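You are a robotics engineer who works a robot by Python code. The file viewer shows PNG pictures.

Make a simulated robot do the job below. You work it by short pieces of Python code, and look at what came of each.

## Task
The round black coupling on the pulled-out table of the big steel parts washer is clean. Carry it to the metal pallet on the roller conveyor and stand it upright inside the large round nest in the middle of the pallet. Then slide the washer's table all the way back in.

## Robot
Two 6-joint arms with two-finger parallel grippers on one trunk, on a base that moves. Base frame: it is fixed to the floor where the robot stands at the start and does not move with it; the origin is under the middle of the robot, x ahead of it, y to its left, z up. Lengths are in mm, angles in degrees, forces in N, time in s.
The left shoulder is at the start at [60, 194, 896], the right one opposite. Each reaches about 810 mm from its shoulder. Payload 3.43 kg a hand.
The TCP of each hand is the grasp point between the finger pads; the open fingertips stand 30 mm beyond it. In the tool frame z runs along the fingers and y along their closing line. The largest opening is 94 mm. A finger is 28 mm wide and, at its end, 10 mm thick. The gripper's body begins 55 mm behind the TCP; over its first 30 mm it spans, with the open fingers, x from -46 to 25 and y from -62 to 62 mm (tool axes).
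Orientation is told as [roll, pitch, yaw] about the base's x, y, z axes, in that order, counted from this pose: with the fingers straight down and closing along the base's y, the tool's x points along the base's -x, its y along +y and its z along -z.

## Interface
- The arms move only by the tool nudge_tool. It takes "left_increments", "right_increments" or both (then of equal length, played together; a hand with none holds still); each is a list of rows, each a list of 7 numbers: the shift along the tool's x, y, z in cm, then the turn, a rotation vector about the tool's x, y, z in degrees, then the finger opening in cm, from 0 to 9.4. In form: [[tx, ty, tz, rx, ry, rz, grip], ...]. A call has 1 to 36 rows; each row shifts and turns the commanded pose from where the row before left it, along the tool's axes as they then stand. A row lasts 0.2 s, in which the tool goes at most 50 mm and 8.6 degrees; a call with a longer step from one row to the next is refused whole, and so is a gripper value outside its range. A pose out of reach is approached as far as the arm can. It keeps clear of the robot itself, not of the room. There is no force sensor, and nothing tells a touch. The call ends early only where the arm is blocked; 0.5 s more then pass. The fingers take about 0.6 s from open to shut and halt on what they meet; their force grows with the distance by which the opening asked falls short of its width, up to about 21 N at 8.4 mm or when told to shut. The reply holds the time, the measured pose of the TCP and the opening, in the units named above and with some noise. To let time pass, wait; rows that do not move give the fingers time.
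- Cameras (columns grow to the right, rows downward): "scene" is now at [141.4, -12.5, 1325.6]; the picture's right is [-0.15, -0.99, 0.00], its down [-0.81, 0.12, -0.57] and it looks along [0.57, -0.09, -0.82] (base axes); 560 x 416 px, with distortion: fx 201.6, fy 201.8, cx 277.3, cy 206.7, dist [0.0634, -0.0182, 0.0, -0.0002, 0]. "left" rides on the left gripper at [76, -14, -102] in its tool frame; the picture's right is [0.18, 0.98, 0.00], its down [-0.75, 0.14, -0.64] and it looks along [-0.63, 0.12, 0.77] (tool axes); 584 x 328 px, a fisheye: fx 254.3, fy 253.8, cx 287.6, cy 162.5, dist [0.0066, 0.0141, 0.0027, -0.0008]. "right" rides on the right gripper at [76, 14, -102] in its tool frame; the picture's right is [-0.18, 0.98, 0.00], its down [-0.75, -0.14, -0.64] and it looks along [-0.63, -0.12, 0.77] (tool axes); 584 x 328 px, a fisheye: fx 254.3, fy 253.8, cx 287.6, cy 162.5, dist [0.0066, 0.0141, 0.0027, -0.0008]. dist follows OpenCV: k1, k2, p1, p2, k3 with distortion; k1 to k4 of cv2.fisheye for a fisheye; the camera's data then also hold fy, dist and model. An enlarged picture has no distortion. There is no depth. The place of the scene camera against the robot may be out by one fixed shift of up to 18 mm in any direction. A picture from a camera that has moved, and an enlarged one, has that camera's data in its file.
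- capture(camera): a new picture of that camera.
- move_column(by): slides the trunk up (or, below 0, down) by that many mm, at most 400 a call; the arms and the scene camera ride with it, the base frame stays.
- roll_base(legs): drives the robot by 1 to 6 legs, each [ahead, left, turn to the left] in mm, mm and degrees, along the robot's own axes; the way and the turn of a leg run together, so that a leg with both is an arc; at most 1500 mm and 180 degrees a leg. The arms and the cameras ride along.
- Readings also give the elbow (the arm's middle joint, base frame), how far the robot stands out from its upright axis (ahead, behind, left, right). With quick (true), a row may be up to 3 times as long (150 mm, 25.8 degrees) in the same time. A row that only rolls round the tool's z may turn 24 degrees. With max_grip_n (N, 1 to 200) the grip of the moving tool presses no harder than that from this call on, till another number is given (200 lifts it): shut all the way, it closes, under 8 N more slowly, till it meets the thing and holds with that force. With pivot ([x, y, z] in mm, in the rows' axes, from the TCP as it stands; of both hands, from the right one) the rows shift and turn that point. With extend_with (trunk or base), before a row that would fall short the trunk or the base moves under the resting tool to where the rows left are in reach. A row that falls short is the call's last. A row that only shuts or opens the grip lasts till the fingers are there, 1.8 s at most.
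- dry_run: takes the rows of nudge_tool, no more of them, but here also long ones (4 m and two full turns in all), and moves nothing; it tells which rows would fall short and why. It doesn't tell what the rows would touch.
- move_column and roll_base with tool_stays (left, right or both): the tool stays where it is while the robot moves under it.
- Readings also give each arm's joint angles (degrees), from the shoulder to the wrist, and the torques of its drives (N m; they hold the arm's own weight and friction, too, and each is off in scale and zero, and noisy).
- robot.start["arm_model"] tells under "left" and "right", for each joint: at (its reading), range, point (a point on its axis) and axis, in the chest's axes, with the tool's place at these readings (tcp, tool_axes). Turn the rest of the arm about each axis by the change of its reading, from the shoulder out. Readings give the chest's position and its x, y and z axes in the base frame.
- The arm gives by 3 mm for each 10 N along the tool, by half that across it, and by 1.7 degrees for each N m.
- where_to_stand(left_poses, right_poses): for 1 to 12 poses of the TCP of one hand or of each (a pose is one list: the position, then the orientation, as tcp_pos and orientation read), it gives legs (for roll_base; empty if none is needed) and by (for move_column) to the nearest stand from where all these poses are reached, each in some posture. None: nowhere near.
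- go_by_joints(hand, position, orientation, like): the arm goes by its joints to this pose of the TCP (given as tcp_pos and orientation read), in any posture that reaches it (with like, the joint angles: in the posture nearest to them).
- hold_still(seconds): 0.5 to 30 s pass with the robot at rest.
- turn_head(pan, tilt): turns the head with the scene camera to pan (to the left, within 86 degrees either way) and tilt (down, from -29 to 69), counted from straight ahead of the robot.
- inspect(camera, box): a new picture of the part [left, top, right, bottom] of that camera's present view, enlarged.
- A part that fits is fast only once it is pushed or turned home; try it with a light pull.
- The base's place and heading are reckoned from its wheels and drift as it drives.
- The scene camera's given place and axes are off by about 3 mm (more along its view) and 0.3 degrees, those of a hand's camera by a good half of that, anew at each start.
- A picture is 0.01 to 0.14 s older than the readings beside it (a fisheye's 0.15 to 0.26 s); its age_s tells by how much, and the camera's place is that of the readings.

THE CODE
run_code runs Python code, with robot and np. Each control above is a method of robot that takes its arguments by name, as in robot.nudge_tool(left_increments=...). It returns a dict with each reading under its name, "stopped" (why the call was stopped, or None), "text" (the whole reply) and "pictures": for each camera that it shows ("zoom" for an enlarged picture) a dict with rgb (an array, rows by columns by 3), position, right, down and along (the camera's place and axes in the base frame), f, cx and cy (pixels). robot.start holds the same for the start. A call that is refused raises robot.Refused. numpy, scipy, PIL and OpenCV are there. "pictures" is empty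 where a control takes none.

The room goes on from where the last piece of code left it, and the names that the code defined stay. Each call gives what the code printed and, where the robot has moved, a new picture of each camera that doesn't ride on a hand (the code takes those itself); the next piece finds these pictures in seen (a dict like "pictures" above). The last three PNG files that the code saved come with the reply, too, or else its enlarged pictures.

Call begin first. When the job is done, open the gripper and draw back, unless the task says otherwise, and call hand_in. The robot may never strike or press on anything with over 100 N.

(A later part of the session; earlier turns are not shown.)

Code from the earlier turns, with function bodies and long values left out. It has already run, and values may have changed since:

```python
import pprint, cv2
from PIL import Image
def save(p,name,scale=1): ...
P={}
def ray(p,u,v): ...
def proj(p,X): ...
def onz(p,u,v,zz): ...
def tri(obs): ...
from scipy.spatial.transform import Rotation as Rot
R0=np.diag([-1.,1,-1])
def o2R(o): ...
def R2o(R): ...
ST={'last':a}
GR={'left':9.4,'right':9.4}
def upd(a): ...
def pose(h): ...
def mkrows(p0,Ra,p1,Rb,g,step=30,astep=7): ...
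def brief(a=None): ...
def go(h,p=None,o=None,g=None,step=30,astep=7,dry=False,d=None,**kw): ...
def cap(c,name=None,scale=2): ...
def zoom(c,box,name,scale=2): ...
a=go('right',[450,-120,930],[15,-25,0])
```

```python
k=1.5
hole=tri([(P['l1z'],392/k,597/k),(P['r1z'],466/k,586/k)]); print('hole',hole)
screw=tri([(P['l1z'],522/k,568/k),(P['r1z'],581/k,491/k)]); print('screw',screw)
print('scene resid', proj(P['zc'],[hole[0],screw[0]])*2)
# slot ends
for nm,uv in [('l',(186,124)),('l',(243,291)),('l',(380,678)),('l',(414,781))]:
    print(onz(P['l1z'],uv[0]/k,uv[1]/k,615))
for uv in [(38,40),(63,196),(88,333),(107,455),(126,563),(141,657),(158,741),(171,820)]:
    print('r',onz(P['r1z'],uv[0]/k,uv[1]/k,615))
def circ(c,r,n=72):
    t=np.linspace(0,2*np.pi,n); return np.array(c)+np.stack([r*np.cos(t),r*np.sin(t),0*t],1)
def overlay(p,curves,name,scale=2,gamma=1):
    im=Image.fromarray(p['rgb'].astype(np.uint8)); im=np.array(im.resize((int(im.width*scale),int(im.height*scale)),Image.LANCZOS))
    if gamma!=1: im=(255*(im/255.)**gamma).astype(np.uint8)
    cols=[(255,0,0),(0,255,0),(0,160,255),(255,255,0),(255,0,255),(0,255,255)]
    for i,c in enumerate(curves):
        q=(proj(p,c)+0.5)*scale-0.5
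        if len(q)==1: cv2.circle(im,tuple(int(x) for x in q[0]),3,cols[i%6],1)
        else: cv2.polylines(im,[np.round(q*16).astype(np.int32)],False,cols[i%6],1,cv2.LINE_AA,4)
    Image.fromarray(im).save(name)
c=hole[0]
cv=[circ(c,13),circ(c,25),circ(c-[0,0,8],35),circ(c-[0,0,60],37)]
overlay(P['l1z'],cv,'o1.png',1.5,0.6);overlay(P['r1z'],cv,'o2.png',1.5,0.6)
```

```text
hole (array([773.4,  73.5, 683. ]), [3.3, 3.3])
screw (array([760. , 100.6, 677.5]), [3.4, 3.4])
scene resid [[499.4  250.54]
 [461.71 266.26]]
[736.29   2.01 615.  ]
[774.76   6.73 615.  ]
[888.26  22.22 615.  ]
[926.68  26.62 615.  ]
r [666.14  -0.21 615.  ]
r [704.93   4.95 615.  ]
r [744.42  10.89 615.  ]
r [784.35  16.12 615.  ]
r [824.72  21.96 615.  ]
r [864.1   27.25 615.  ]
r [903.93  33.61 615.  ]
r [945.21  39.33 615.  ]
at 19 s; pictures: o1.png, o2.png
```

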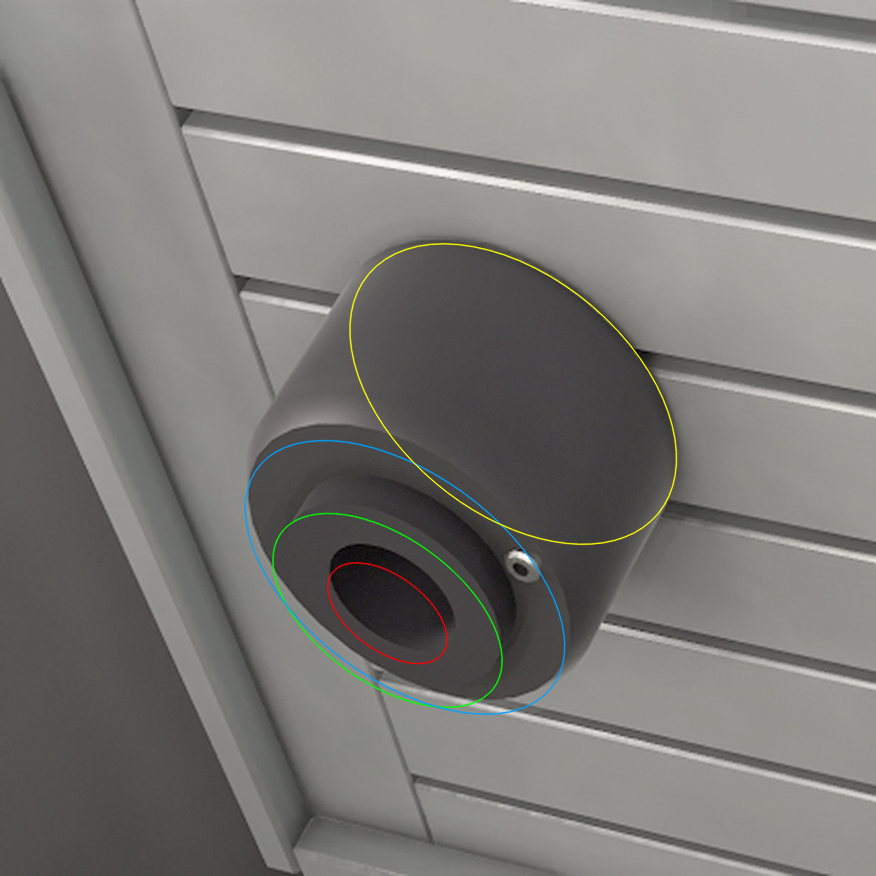

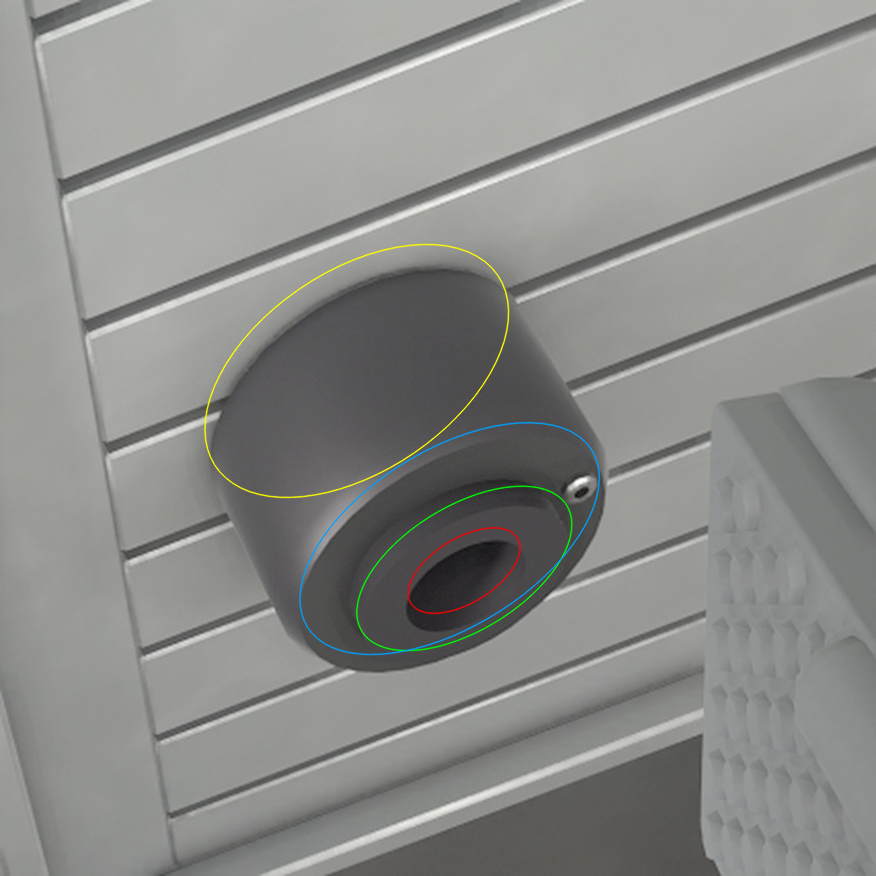

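```python
print(robot.where_to_stand(left_poses=[[773,74,660,0,0,8],[773,74,730,0,0,8],[600,50,760,0,0,8]])['text'])
a=upd(robot.turn_head(pan=20,tilt=65))
cap('scene','s2')
zoom('scene',[130,110,400,310],'s2z')
a=go('left',[450,290,930],[0,25,0])
cap('left','l2')
```

```text
legs: [[300.0, -75.0, 0.0]]
by: 0.0
left [450.2, 290.5, 931.1] [0.4, 24.9, 0.0] w 93.8 tq [-4.68, -13.77, 0.37, -4.49, 0.02, 0.49, 0.06]
at 23 s; pictures: scene, s2.png, s2z.png, l2.png
```

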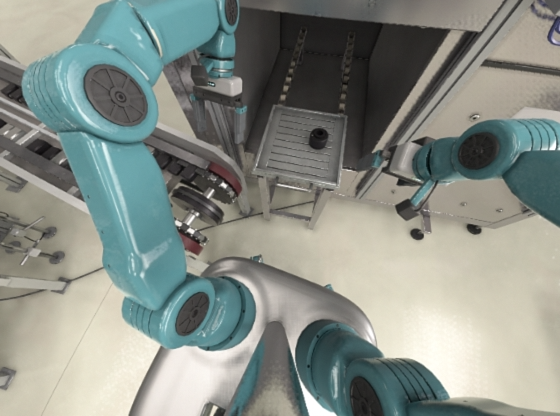

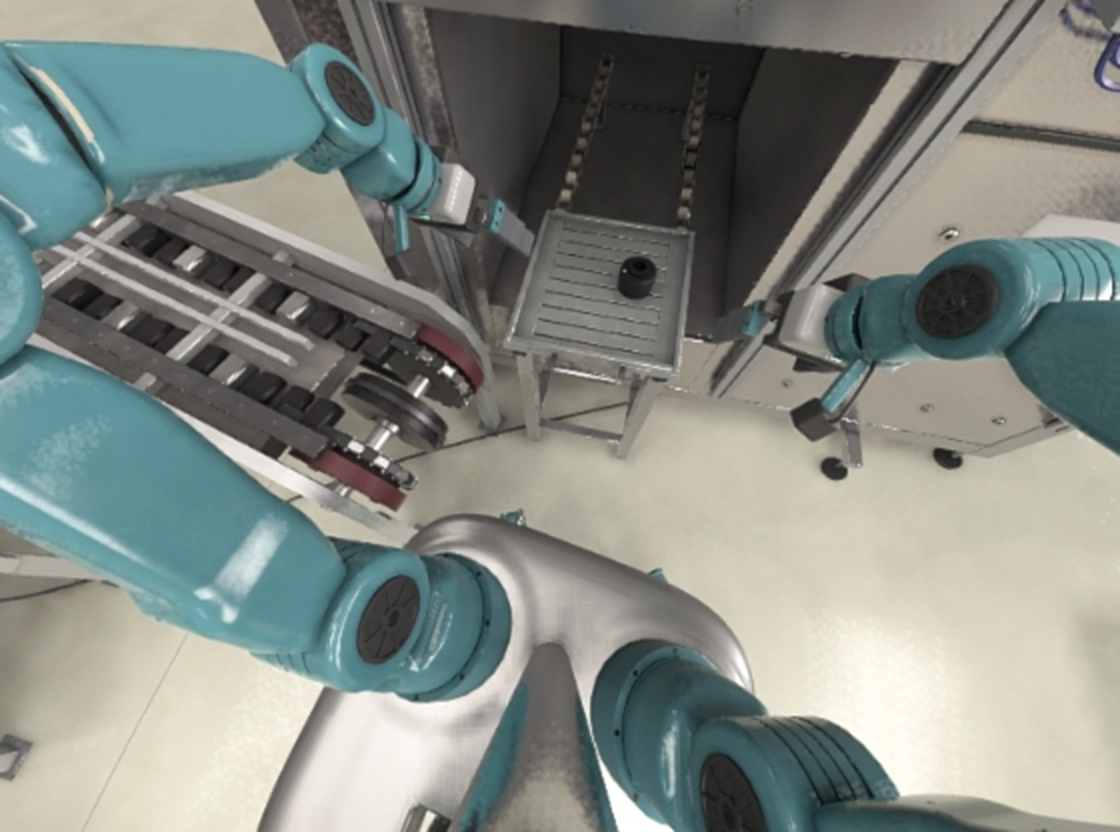

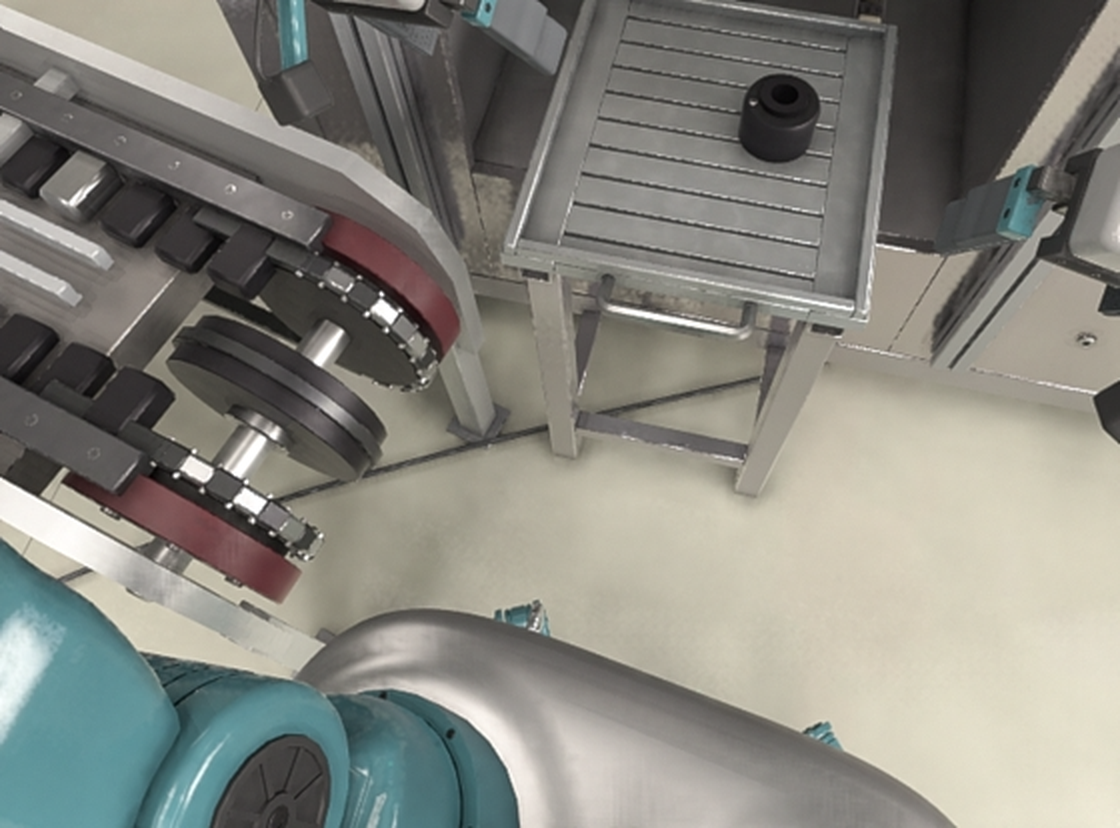

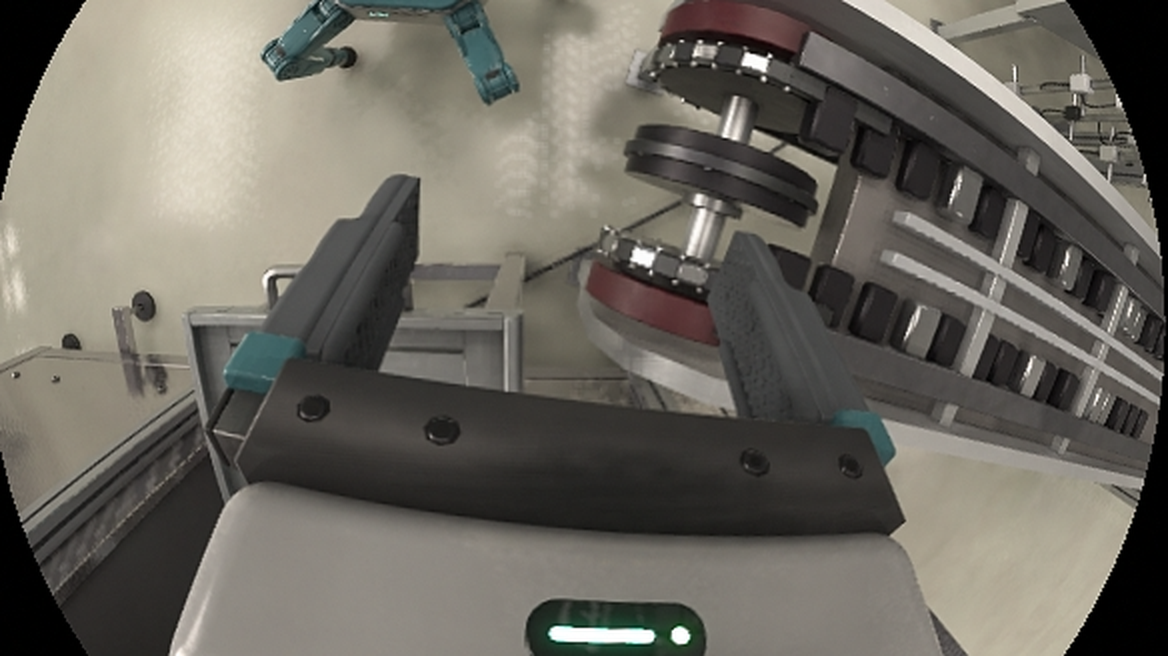

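```python
print('bar end near',tri([(P['s2z'],117/2,493/2),(P['l2'],811/2,32/2)]))
print('bar ends',tri([(P['s2z'],107/2,262/2),(P['l2'],884/2,255/2)]))
print('mid wheel',tri([(P['s2z'],381/2,455/2),(P['l2'],627/2,150/2)]))
print('sprocket',tri([(P['s2z'],322/2,542/2),(P['l2'],643/2,72/2)]))
print('sprocket far',tri([(P['s2z'],424/2,383/2),(P['l2'],604/2,238/2)]))
print('knee L',tri([(P['s2z'],520/2,610/2),(P['l2'],498/2,98/2)]))
print('knee R',tri([(P['s2z'],823/2,730/2),(P['l2'],272/2,68/2)]))
print('legs',onz(P['s2z'],565/2,457/2,0),onz(P['s2z'],746/2,495/2,0),onz(P['s2z'],470/2,440/2,0), onz(P['l2'],628/2,85/2,0), onz(P['l2'],346/2,58/2,30))
print('handle',tri([(P['s2z'],604/2,305/2),(P['l0'],398/2,55/2)]),tri([(P['s2z'],745/2,335/2),(P['l0'],243/2,72/2)]))
a=go('left',[430,200,900],[0,55,0])
cap('left','l3')
```

```text
bar end near (array([205.8, 517.8, 593.7]), [0.5, 0.5])
bar ends (array([413.6, 664.9, 591.1]), [4.5, 4.5])
mid wheel (array([358.2, 375.6, 443.4]), [1.9, 1.9])
sprocket (array([252.6, 385.5, 438.7]), [5.2, 5.2])
sprocket far (array([468. , 375.4, 415.5]), [3.4, 3.4])
knee L (array([286. , 197.3, 243.8]), [1.6, 1.6])
knee R (array([ 271.8, -183.7,  277.3]), [0.6, 0.6])
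legs [579.44 264.13   0.  ] [617.84 -36.53   0.  ] [553.77 424.73   0.  ] [171.34 430.81   0.  ] [ 196.55 -155.76   30.  ]
handle (array([520.5, 172.8, 618.3]), [2.4, 2.4]) (array([536.8,  36. , 618.3]), [0.2, 0.2])
left [439.2, 243.3, 913.5] [-0.1, 39.5, 0.0] w 93.8 tq [-5.48, -15.62, 0.09, -3.76, 0.09, 0.57, -0.03]
at 24 s; pictures: scene, l3.png
```

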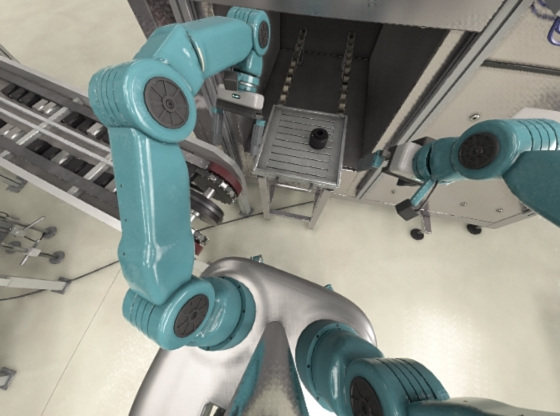

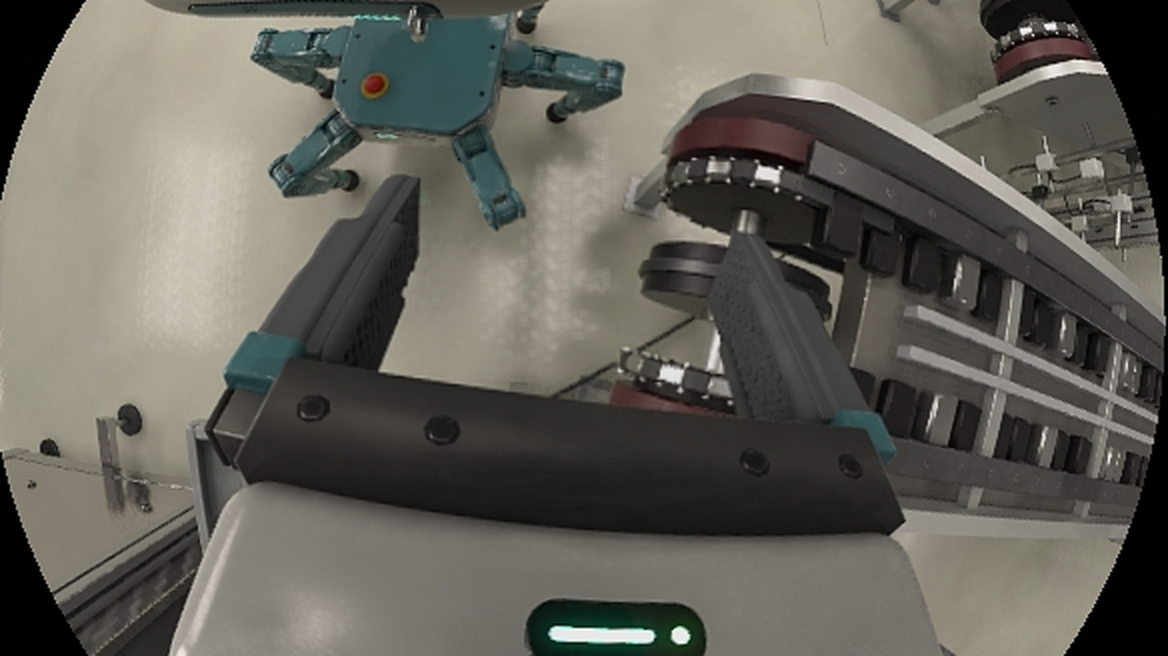

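```python
a=go('left',[370,200,860],[0,0,0])
a=go('right',[320,-210,880],[0,0,0])
brief()
a=upd(robot.roll_base(legs=[[0,-80,0],[200,0,0],[0,0,8]]))
brief()
a=upd(robot.turn_head(pan=0,tilt=55))
```

```text
left [369.7, 200.6, 861.4] [-0.2, 0.0, -0.4] w 93.8 tq [-3.32, -7.87, 0.32, -3.96, -0.02, -0.01, 0.01]
right [318.4, -210.5, 880.7] [0.1, 0.3, -0.3] w 94.3 tq [-2.22, -4.09, 0.13, -5.05, -0.04, 0.07, 0.01]
left [369.6, 200.7, 861.7] [-0.2, 0.1, -0.4] w 93.8 q [-9.5, 7.0, 0.0, 121.9, -23.5, 56.9, 23.1] tq [-3.09, -7.51, 0.17, -4.04, -0.02, 0.04, 0.02] el [133.8, 288.0, 1191.5]
right [318.4, -210.5, 880.7] [0.1, 0.3, -0.3] w 94.3 q [-10.7, -3.5, 0.0, 129.4, -22.6, 60.2, 23.5] tq [-2.22, -4.09, 0.13, -5.05, -0.04, 0.07, 0.01] el [73.8, -301.9, 1197.2]
base [1.7, -0.9, -0.3] chest [0.2, -0.2, 896.3] out [421.0, 306.0, 355.0, 366.0] t 27.0
left [536.6, 171.1, 861.3] [-0.2, 0.1, 7.4] w 93.8 q [-9.5, 7.0, 0.0, 122.0, -23.5, 56.8, 23.2] tq [-3.24, -6.99, 0.22, -4.36, -0.02, 0.1, 0.04] el [288.8, 229.3, 1192.4]
right [540.5, -243.4, 879.1] [0.0, 0.2, 7.5] w 94.3 q [-10.8, -3.5, 0.0, 129.5, -22.7, 60.2, 23.5] tq [-1.46, -4.66, 0.27, -4.83, 0.09, -0.03, -0.06] el [311.3, -366.9, 1199.4]
base [196.3, -76.8, 7.7] chest [197.3, -78.1, 896.1] out [421.0, 308.0, 355.0, 366.0] t 33.2
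at 34 s; pictures: scene
```

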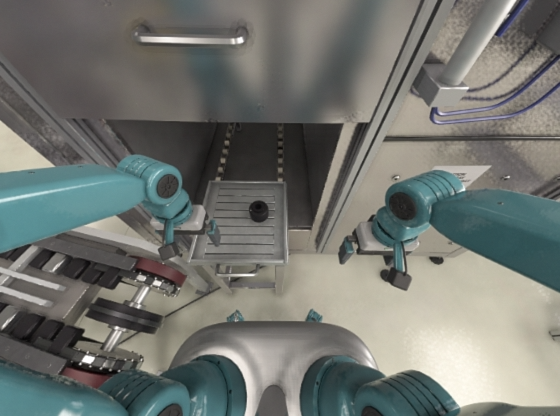

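```python
print(proj(seen['scene'],[773.4,73.5,683]))
a=go('left',[600,55,735],[0,0,8])
r=go('left',[773,74,730],[0,0,8],dry=True)
a=go('left',[690,62,735],[0,-15,8])
brief()
cap('left','l4')
zoom('scene',[200,160,320,280],'s4z')
print(proj(P['l4'],[773.4,73.5,683])*2)
```

```text
[[258.73 207.06]]
left [599.9, 54.1, 734.2] [0.0, 0.3, 8.0] w 93.8 tq [-4.48, -12.65, 0.15, -2.91, -0.04, -0.08, -0.03]
every row is in reach
left [690.1, 65.4, 734.0] [-0.1, -15.1, 8.0] w 93.8 tq [-5.34, -14.52, 0.31, -3.12, -0.16, -0.15, 0.06]
left [690.1, 65.4, 734.0] [-0.1, -15.1, 8.0] w 93.8 q [-17.6, 41.5, 0.0, 107.1, -48.7, 31.6, 57.3] tq [-5.34, -14.52, 0.31, -3.12, -0.16, -0.15, 0.06] el [456.8, 160.8, 1122.0]
right [540.1, -243.1, 879.3] [0.0, 0.1, 7.5] w 94.3 q [-10.8, -3.5, 0.0, 129.5, -22.7, 60.2, 23.6] tq [-1.74, -4.32, 0.07, -4.94, 0.05, -0.03, -0.04] el [311.3, -366.9, 1199.4]
base [196.3, -76.8, 7.7] chest [196.9, -77.9, 896.1] out [537.0, 309.0, 355.0, 366.0] t 37.5
[[541.88 318.99]]
at 38 s; pictures: scene, l4.png, s4z.png
```

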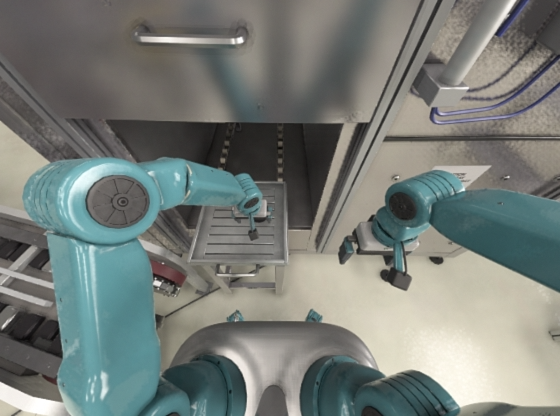

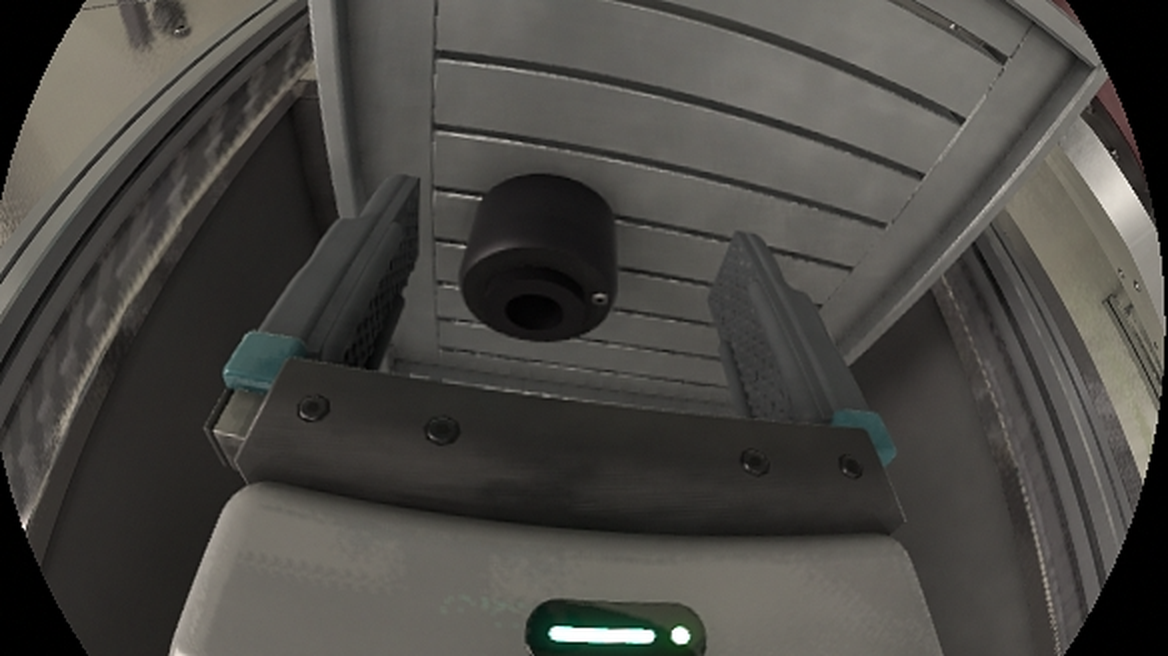

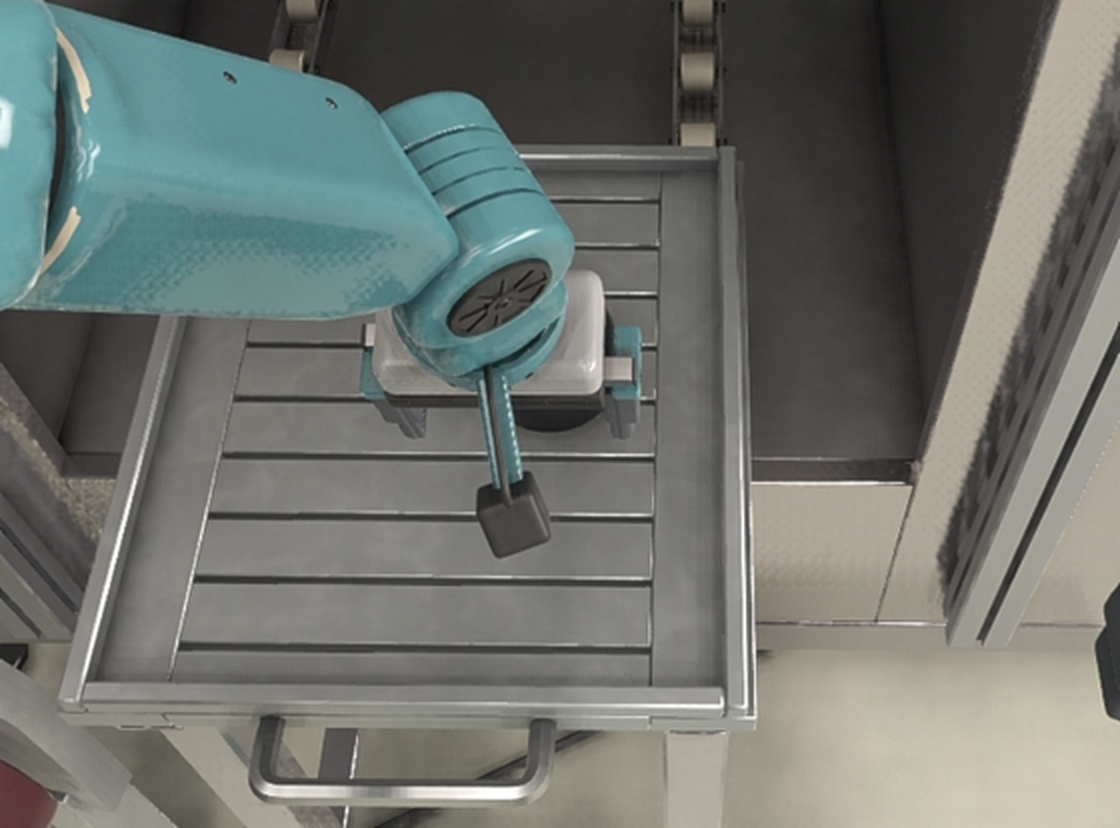

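```python
zoom('left',[215,75,325,185],'l4z',1.5)
a=go('left',[765,70,735],[0,0,8])
robot.hold_still(seconds=0.5)
cap('left','l5')
zoom('left',[215,40,365,190],'l5z',1.5)
brief()
```

```text
left [764.0, 70.4, 736.0] [0.1, 0.3, 8.0] w 93.8 tq [-6.99, -18.72, 0.05, -4.43, -0.03, -0.01, 0.04]
left [764.0, 70.4, 736.0] [0.1, 0.3, 8.0] w 93.8 q [-14.2, 58.8, 0.0, 66.8, -22.1, 61.7, 26.3] tq [-6.99, -18.72, 0.05, -4.43, -0.03, -0.01, 0.04] el [509.4, 141.1, 1048.4]
right [540.1, -243.0, 879.3] [0.0, 0.1, 7.5] w 94.3 q [-10.8, -3.5, 0.0, 129.5, -22.7, 60.1, 23.6] tq [-1.47, -4.11, 0.03, -5.13, 0.11, 0.02, -0.06] el [311.3, -366.9, 1199.4]
base [196.2, -76.8, 7.7] chest [196.9, -77.8, 896.1] out [633.0, 309.0, 355.0, 366.0] t 38.6
at 39 s; pictures: scene, l4z.png, l5.png, l5z.png
```

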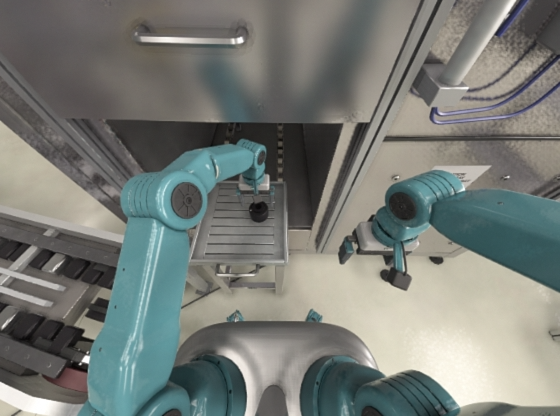

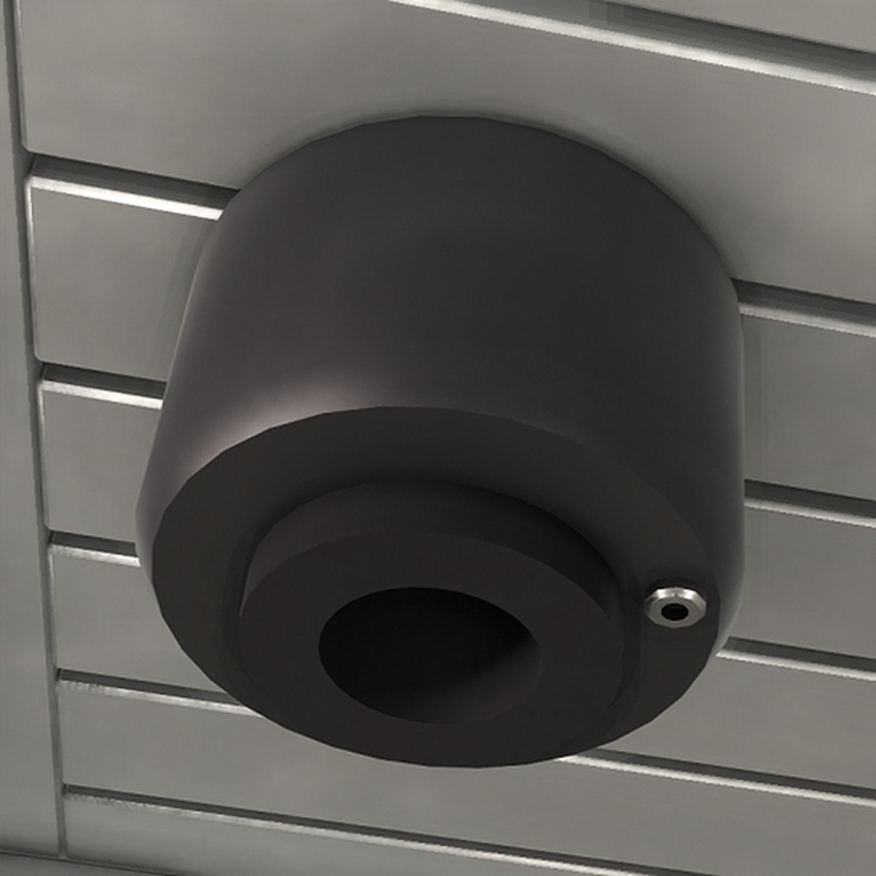

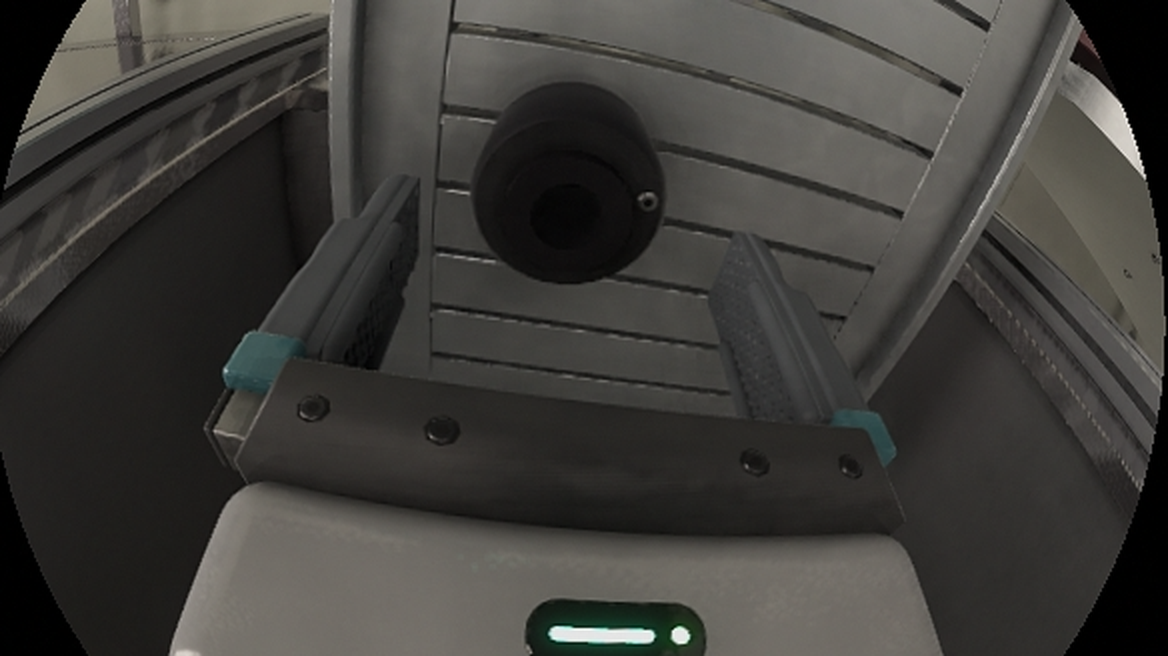

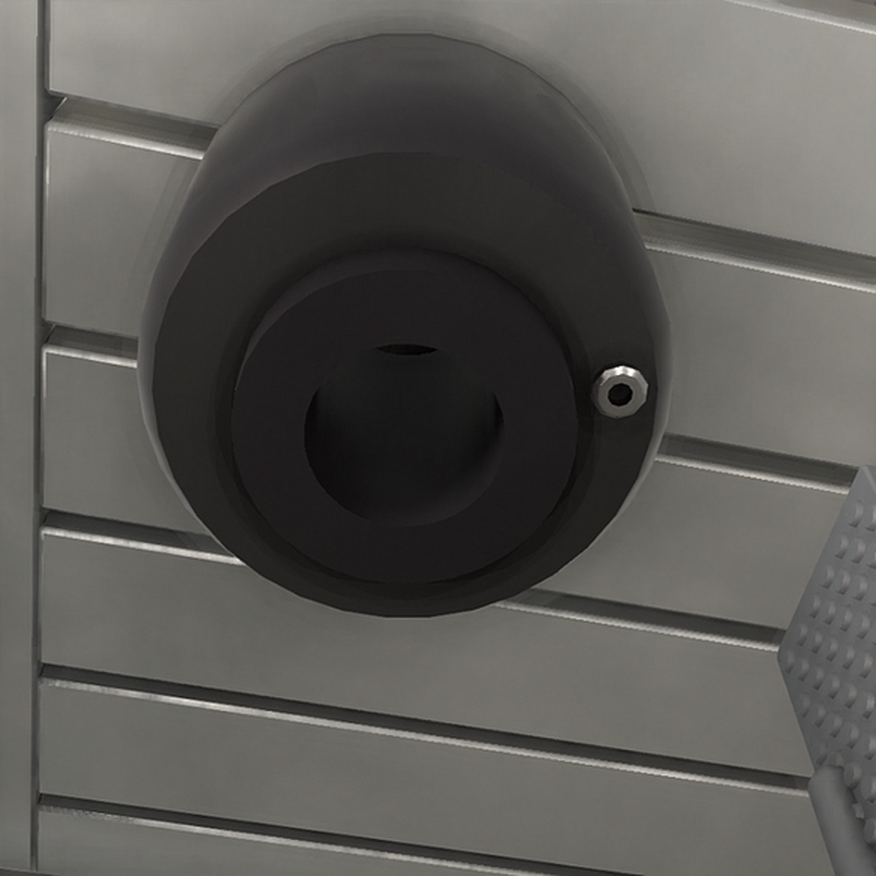

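```python
k=1.5
hole=tri([(P['l4z'],430/k,655/k),(P['l5z'],404/k,435/k)]); print('hole',hole)
print('screw',tri([(P['l4z'],675/k,611/k),(P['l5z'],620/k,394/k)]))
print('slot',tri([(P['l4z'],30/k,177/k),(P['l5z'],48/k,122/k)]),tri([(P['l4z'],42/k,381/k),(P['l5z'],46/k,343/k)]),tri([(P['l4z'],52/k,546/k),(P['l5z'],44/k,528/k)]))
c=hole[0]
cv=[circ(c,13.5),circ(c,23.5),circ(c-[0,0,8],35),circ(c-[0,0,56],37.5)]
overlay(P['l4z'],cv,'o1.png',1.5,0.6);overlay(P['l5z'],cv,'o2.png',1.5,0.6)
p,R=pose('left')
print(proj(P['l5'],[p+R@[x,y,30] for y in (-47,47) for x in (-14,0,14)])*2)
```

```text
hole (array([768.5,  68.9, 684. ]), [0.1, 0.1])
screw (array([756.4,  94.6, 678.9]), [0.1, 0.1])
slot (array([763.8,  11. , 629.6]), [0.4, 0.4]) (array([798.1,  15.9, 631.1]), [0.2, 0.2]) (array([833.7,  20.8, 631.4]), [0.1, 0.1])
[[423.87 255.19]
 [424.71 216.99]
 [426.26 175.29]
 [706.6  298.88]
 [720.84 265.08]
 [735.86 228.32]]
at 39 s; pictures: o1.png, o2.png
```

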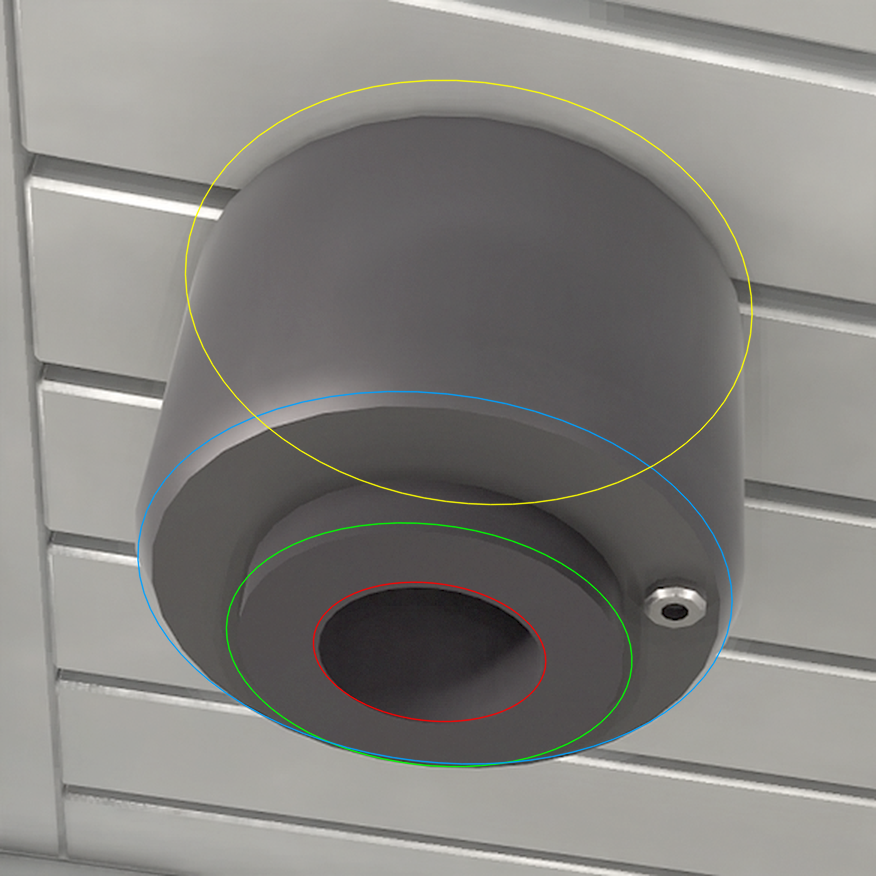

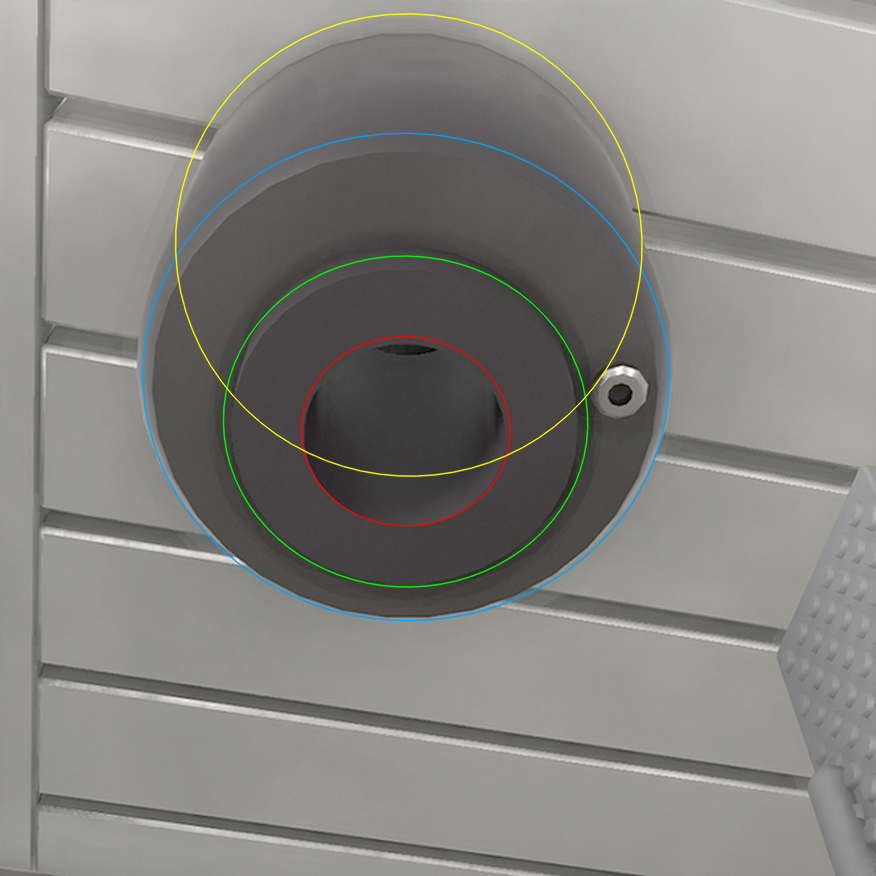

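```python
a=go('left',[768.5,69,722],[0,0,8])
a=go('left',[768.5,69,675],[0,0,8],step=12)
a=upd(robot.hold_still(seconds=0.5)); brief()
cap('left','l6')
```

```text
left [770.3, 68.1, 723.8] [0.1, -0.5, 8.0] w 93.8 tq [-6.95, -18.79, 0.08, -4.26, -0.05, -0.05, 0.03]
left [769.4, 65.5, 672.1] [0.1, 0.1, 8.1] w 93.8 tq [-6.68, -18.79, -0.03, -4.39, -0.03, 0.05, 0.0]
left [769.2, 65.4, 672.6] [0.1, 0.0, 8.1] w 93.8 q [-12.4, 65.5, 0.0, 66.3, -24.1, 55.3, 27.8] tq [-6.92, -18.81, 0.06, -4.29, -0.02, 0.04, 0.01] el [530.0, 136.8, 1013.9]
right [541.3, -241.8, 880.6] [0.0, 0.2, 7.5] w 94.3 q [-10.8, -3.5, 0.0, 129.5, -22.6, 60.2, 23.5] tq [-1.69, -4.5, -0.1, -5.01, 0.04, 0.0, 0.01] el [311.3, -366.9, 1199.4]
base [196.3, -76.8, 7.7] chest [197.8, -77.4, 896.0] out [637.0, 309.0, 355.0, 366.0] t 41.6
at 42 s; pictures: scene, l6.png
```

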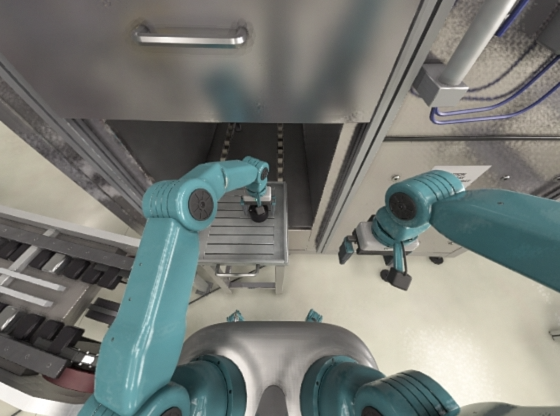

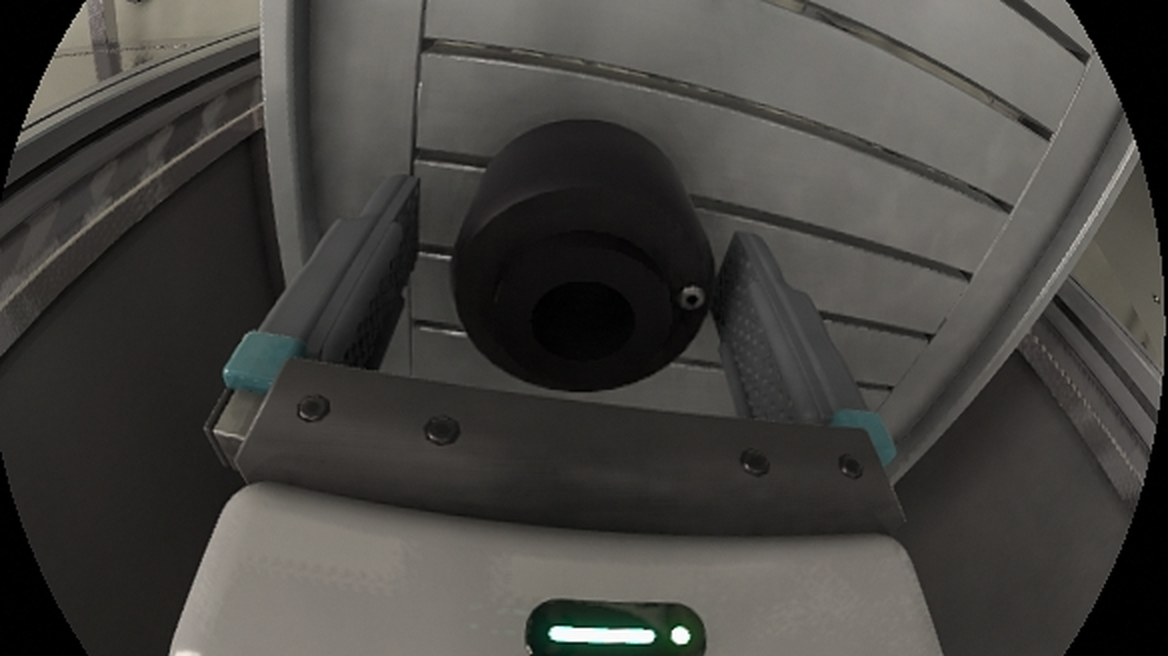

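```python
p,R=pose('left')
h=onz(P['l6'],583/2,320/2,684); print(h, R.T@(h-p))
a=upd(robot.nudge_tool(left_increments=[[0,0.4,-0.15,0,0,0,9.4],[0,0,0,0,0,0,9.4]])); brief()
cap('left','l6b')
GR['left']=0
a=upd(robot.nudge_tool(left_increments=[[0,0,0,0,0,0,8.2],[0,0,0,0,0,0,7.4],[0,0,0,0,0,0,0],[0,0,0,0,0,0,0],[0,0,0,0,0,0,0]])); brief()
cap('left','l7')
```

```text
[765.65  66.78 684.  ] [  3.32   1.89 -11.4 ]
left [768.4, 70.6, 673.9] [0.1, 0.0, 8.1] w 93.8 q [-12.0, 64.9, 0.0, 66.8, -24.2, 55.1, 27.4] tq [-6.71, -18.89, -0.03, -3.98, -0.02, 0.03, 0.0] el [529.7, 139.3, 1015.2]
right [541.3, -241.8, 880.7] [0.0, 0.2, 7.5] w 94.3 q [-10.8, -3.5, 0.0, 129.5, -22.6, 60.2, 23.5] tq [-1.71, -4.73, 0.21, -4.87, 0.01, -0.05, -0.01] el [311.3, -366.9, 1199.4]
base [196.3, -76.9, 7.7] chest [197.8, -77.4, 896.0] out [637.0, 309.0, 355.0, 366.0] t 42.2
left [768.5, 70.1, 673.8] [0.0, 0.0, 8.1] w 78.0 q [-12.1, 65.0, 0.0, 66.7, -24.2, 55.1, 27.4] tq [-6.43, -18.56, -0.03, -3.95, -0.05, -0.03, -0.01] el [531.0, 141.0, 1013.6]
right [541.3, -241.9, 880.6] [0.0, 0.2, 7.5] w 94.3 q [-10.8, -3.5, 0.0, 129.5, -22.6, 60.2, 23.5] tq [-1.88, -4.75, 0.22, -4.99, 0.05, -0.04, 0.0] el [311.3, -366.9, 1199.4]
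base [196.3, -76.8, 7.7] chest [197.8, -77.5, 896.0] out [637.0, 309.0, 355.0, 366.0] t 43.8
at 44 s; pictures: scene, l6b.png, l7.png
```

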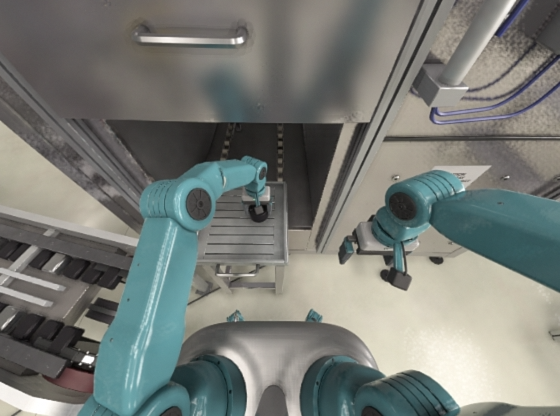

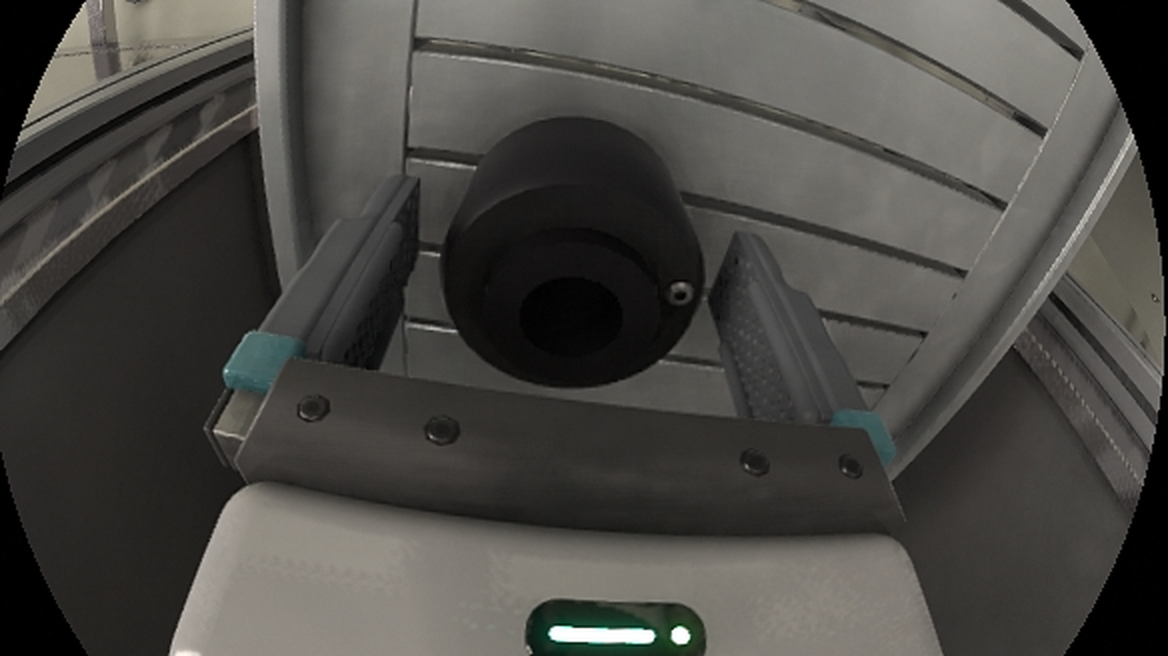

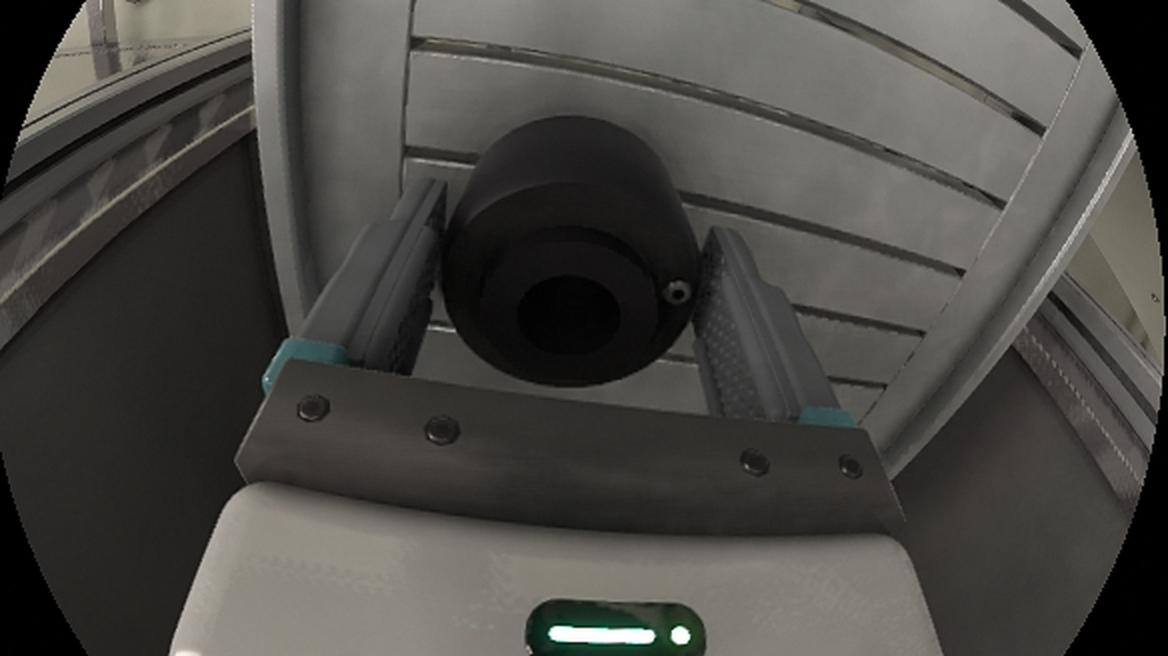

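```python
print(tri([(P['l4z'],675/k,611/k),(P['l5z'],620/k,394/k),(P['l6'],691/2,297/2),(P['l6b'],680/2,293/2)]))
print(tri([(P['l5z'],620/k,394/k),(P['l6'],691/2,297/2),(P['l6b'],680/2,293/2)]))
print(tri([(P['l4z'],675/k,611/k),(P['l6'],691/2,297/2),(P['l6b'],680/2,293/2)]))
zoom('left',[200,40,370,210],'l7z',1.5)
p,R=pose('left')
for zz in (684,678,672):
    h=onz(P['l7'],568/2,314/2,zz); print(h,R.T@(h-p))
c=onz(P['l7'],568/2,314/2,678)
cv=[circ(c,14),circ(c,24),circ(c-[0,0,8],36),circ(c-[0,0,12],39),circ(c-[0,0,54],39),circ(c-[0,0,58],36)]
overlay(P['l7z'],cv,'o1.png',1.5,0.5)
```

```text
(array([756. ,  93.9, 677.5]), [1.6, 1.2, 2.1, 1.4])
(array([762.1,  98.7, 665.4]), [0.2, 1.0, 0.9])
(array([753.5,  92.3, 680.2]), [1.8, 1.9, 0.7])
[764.88  67.36 684.  ] [  3.97  -2.2  -10.2 ]
[769.46  68.79 678.  ] [-0.76 -1.43 -4.2 ]
[774.04  70.22 672.  ] [-5.5  -0.67  1.8 ]
at 44 s; pictures: l7z.png, o1.png
```

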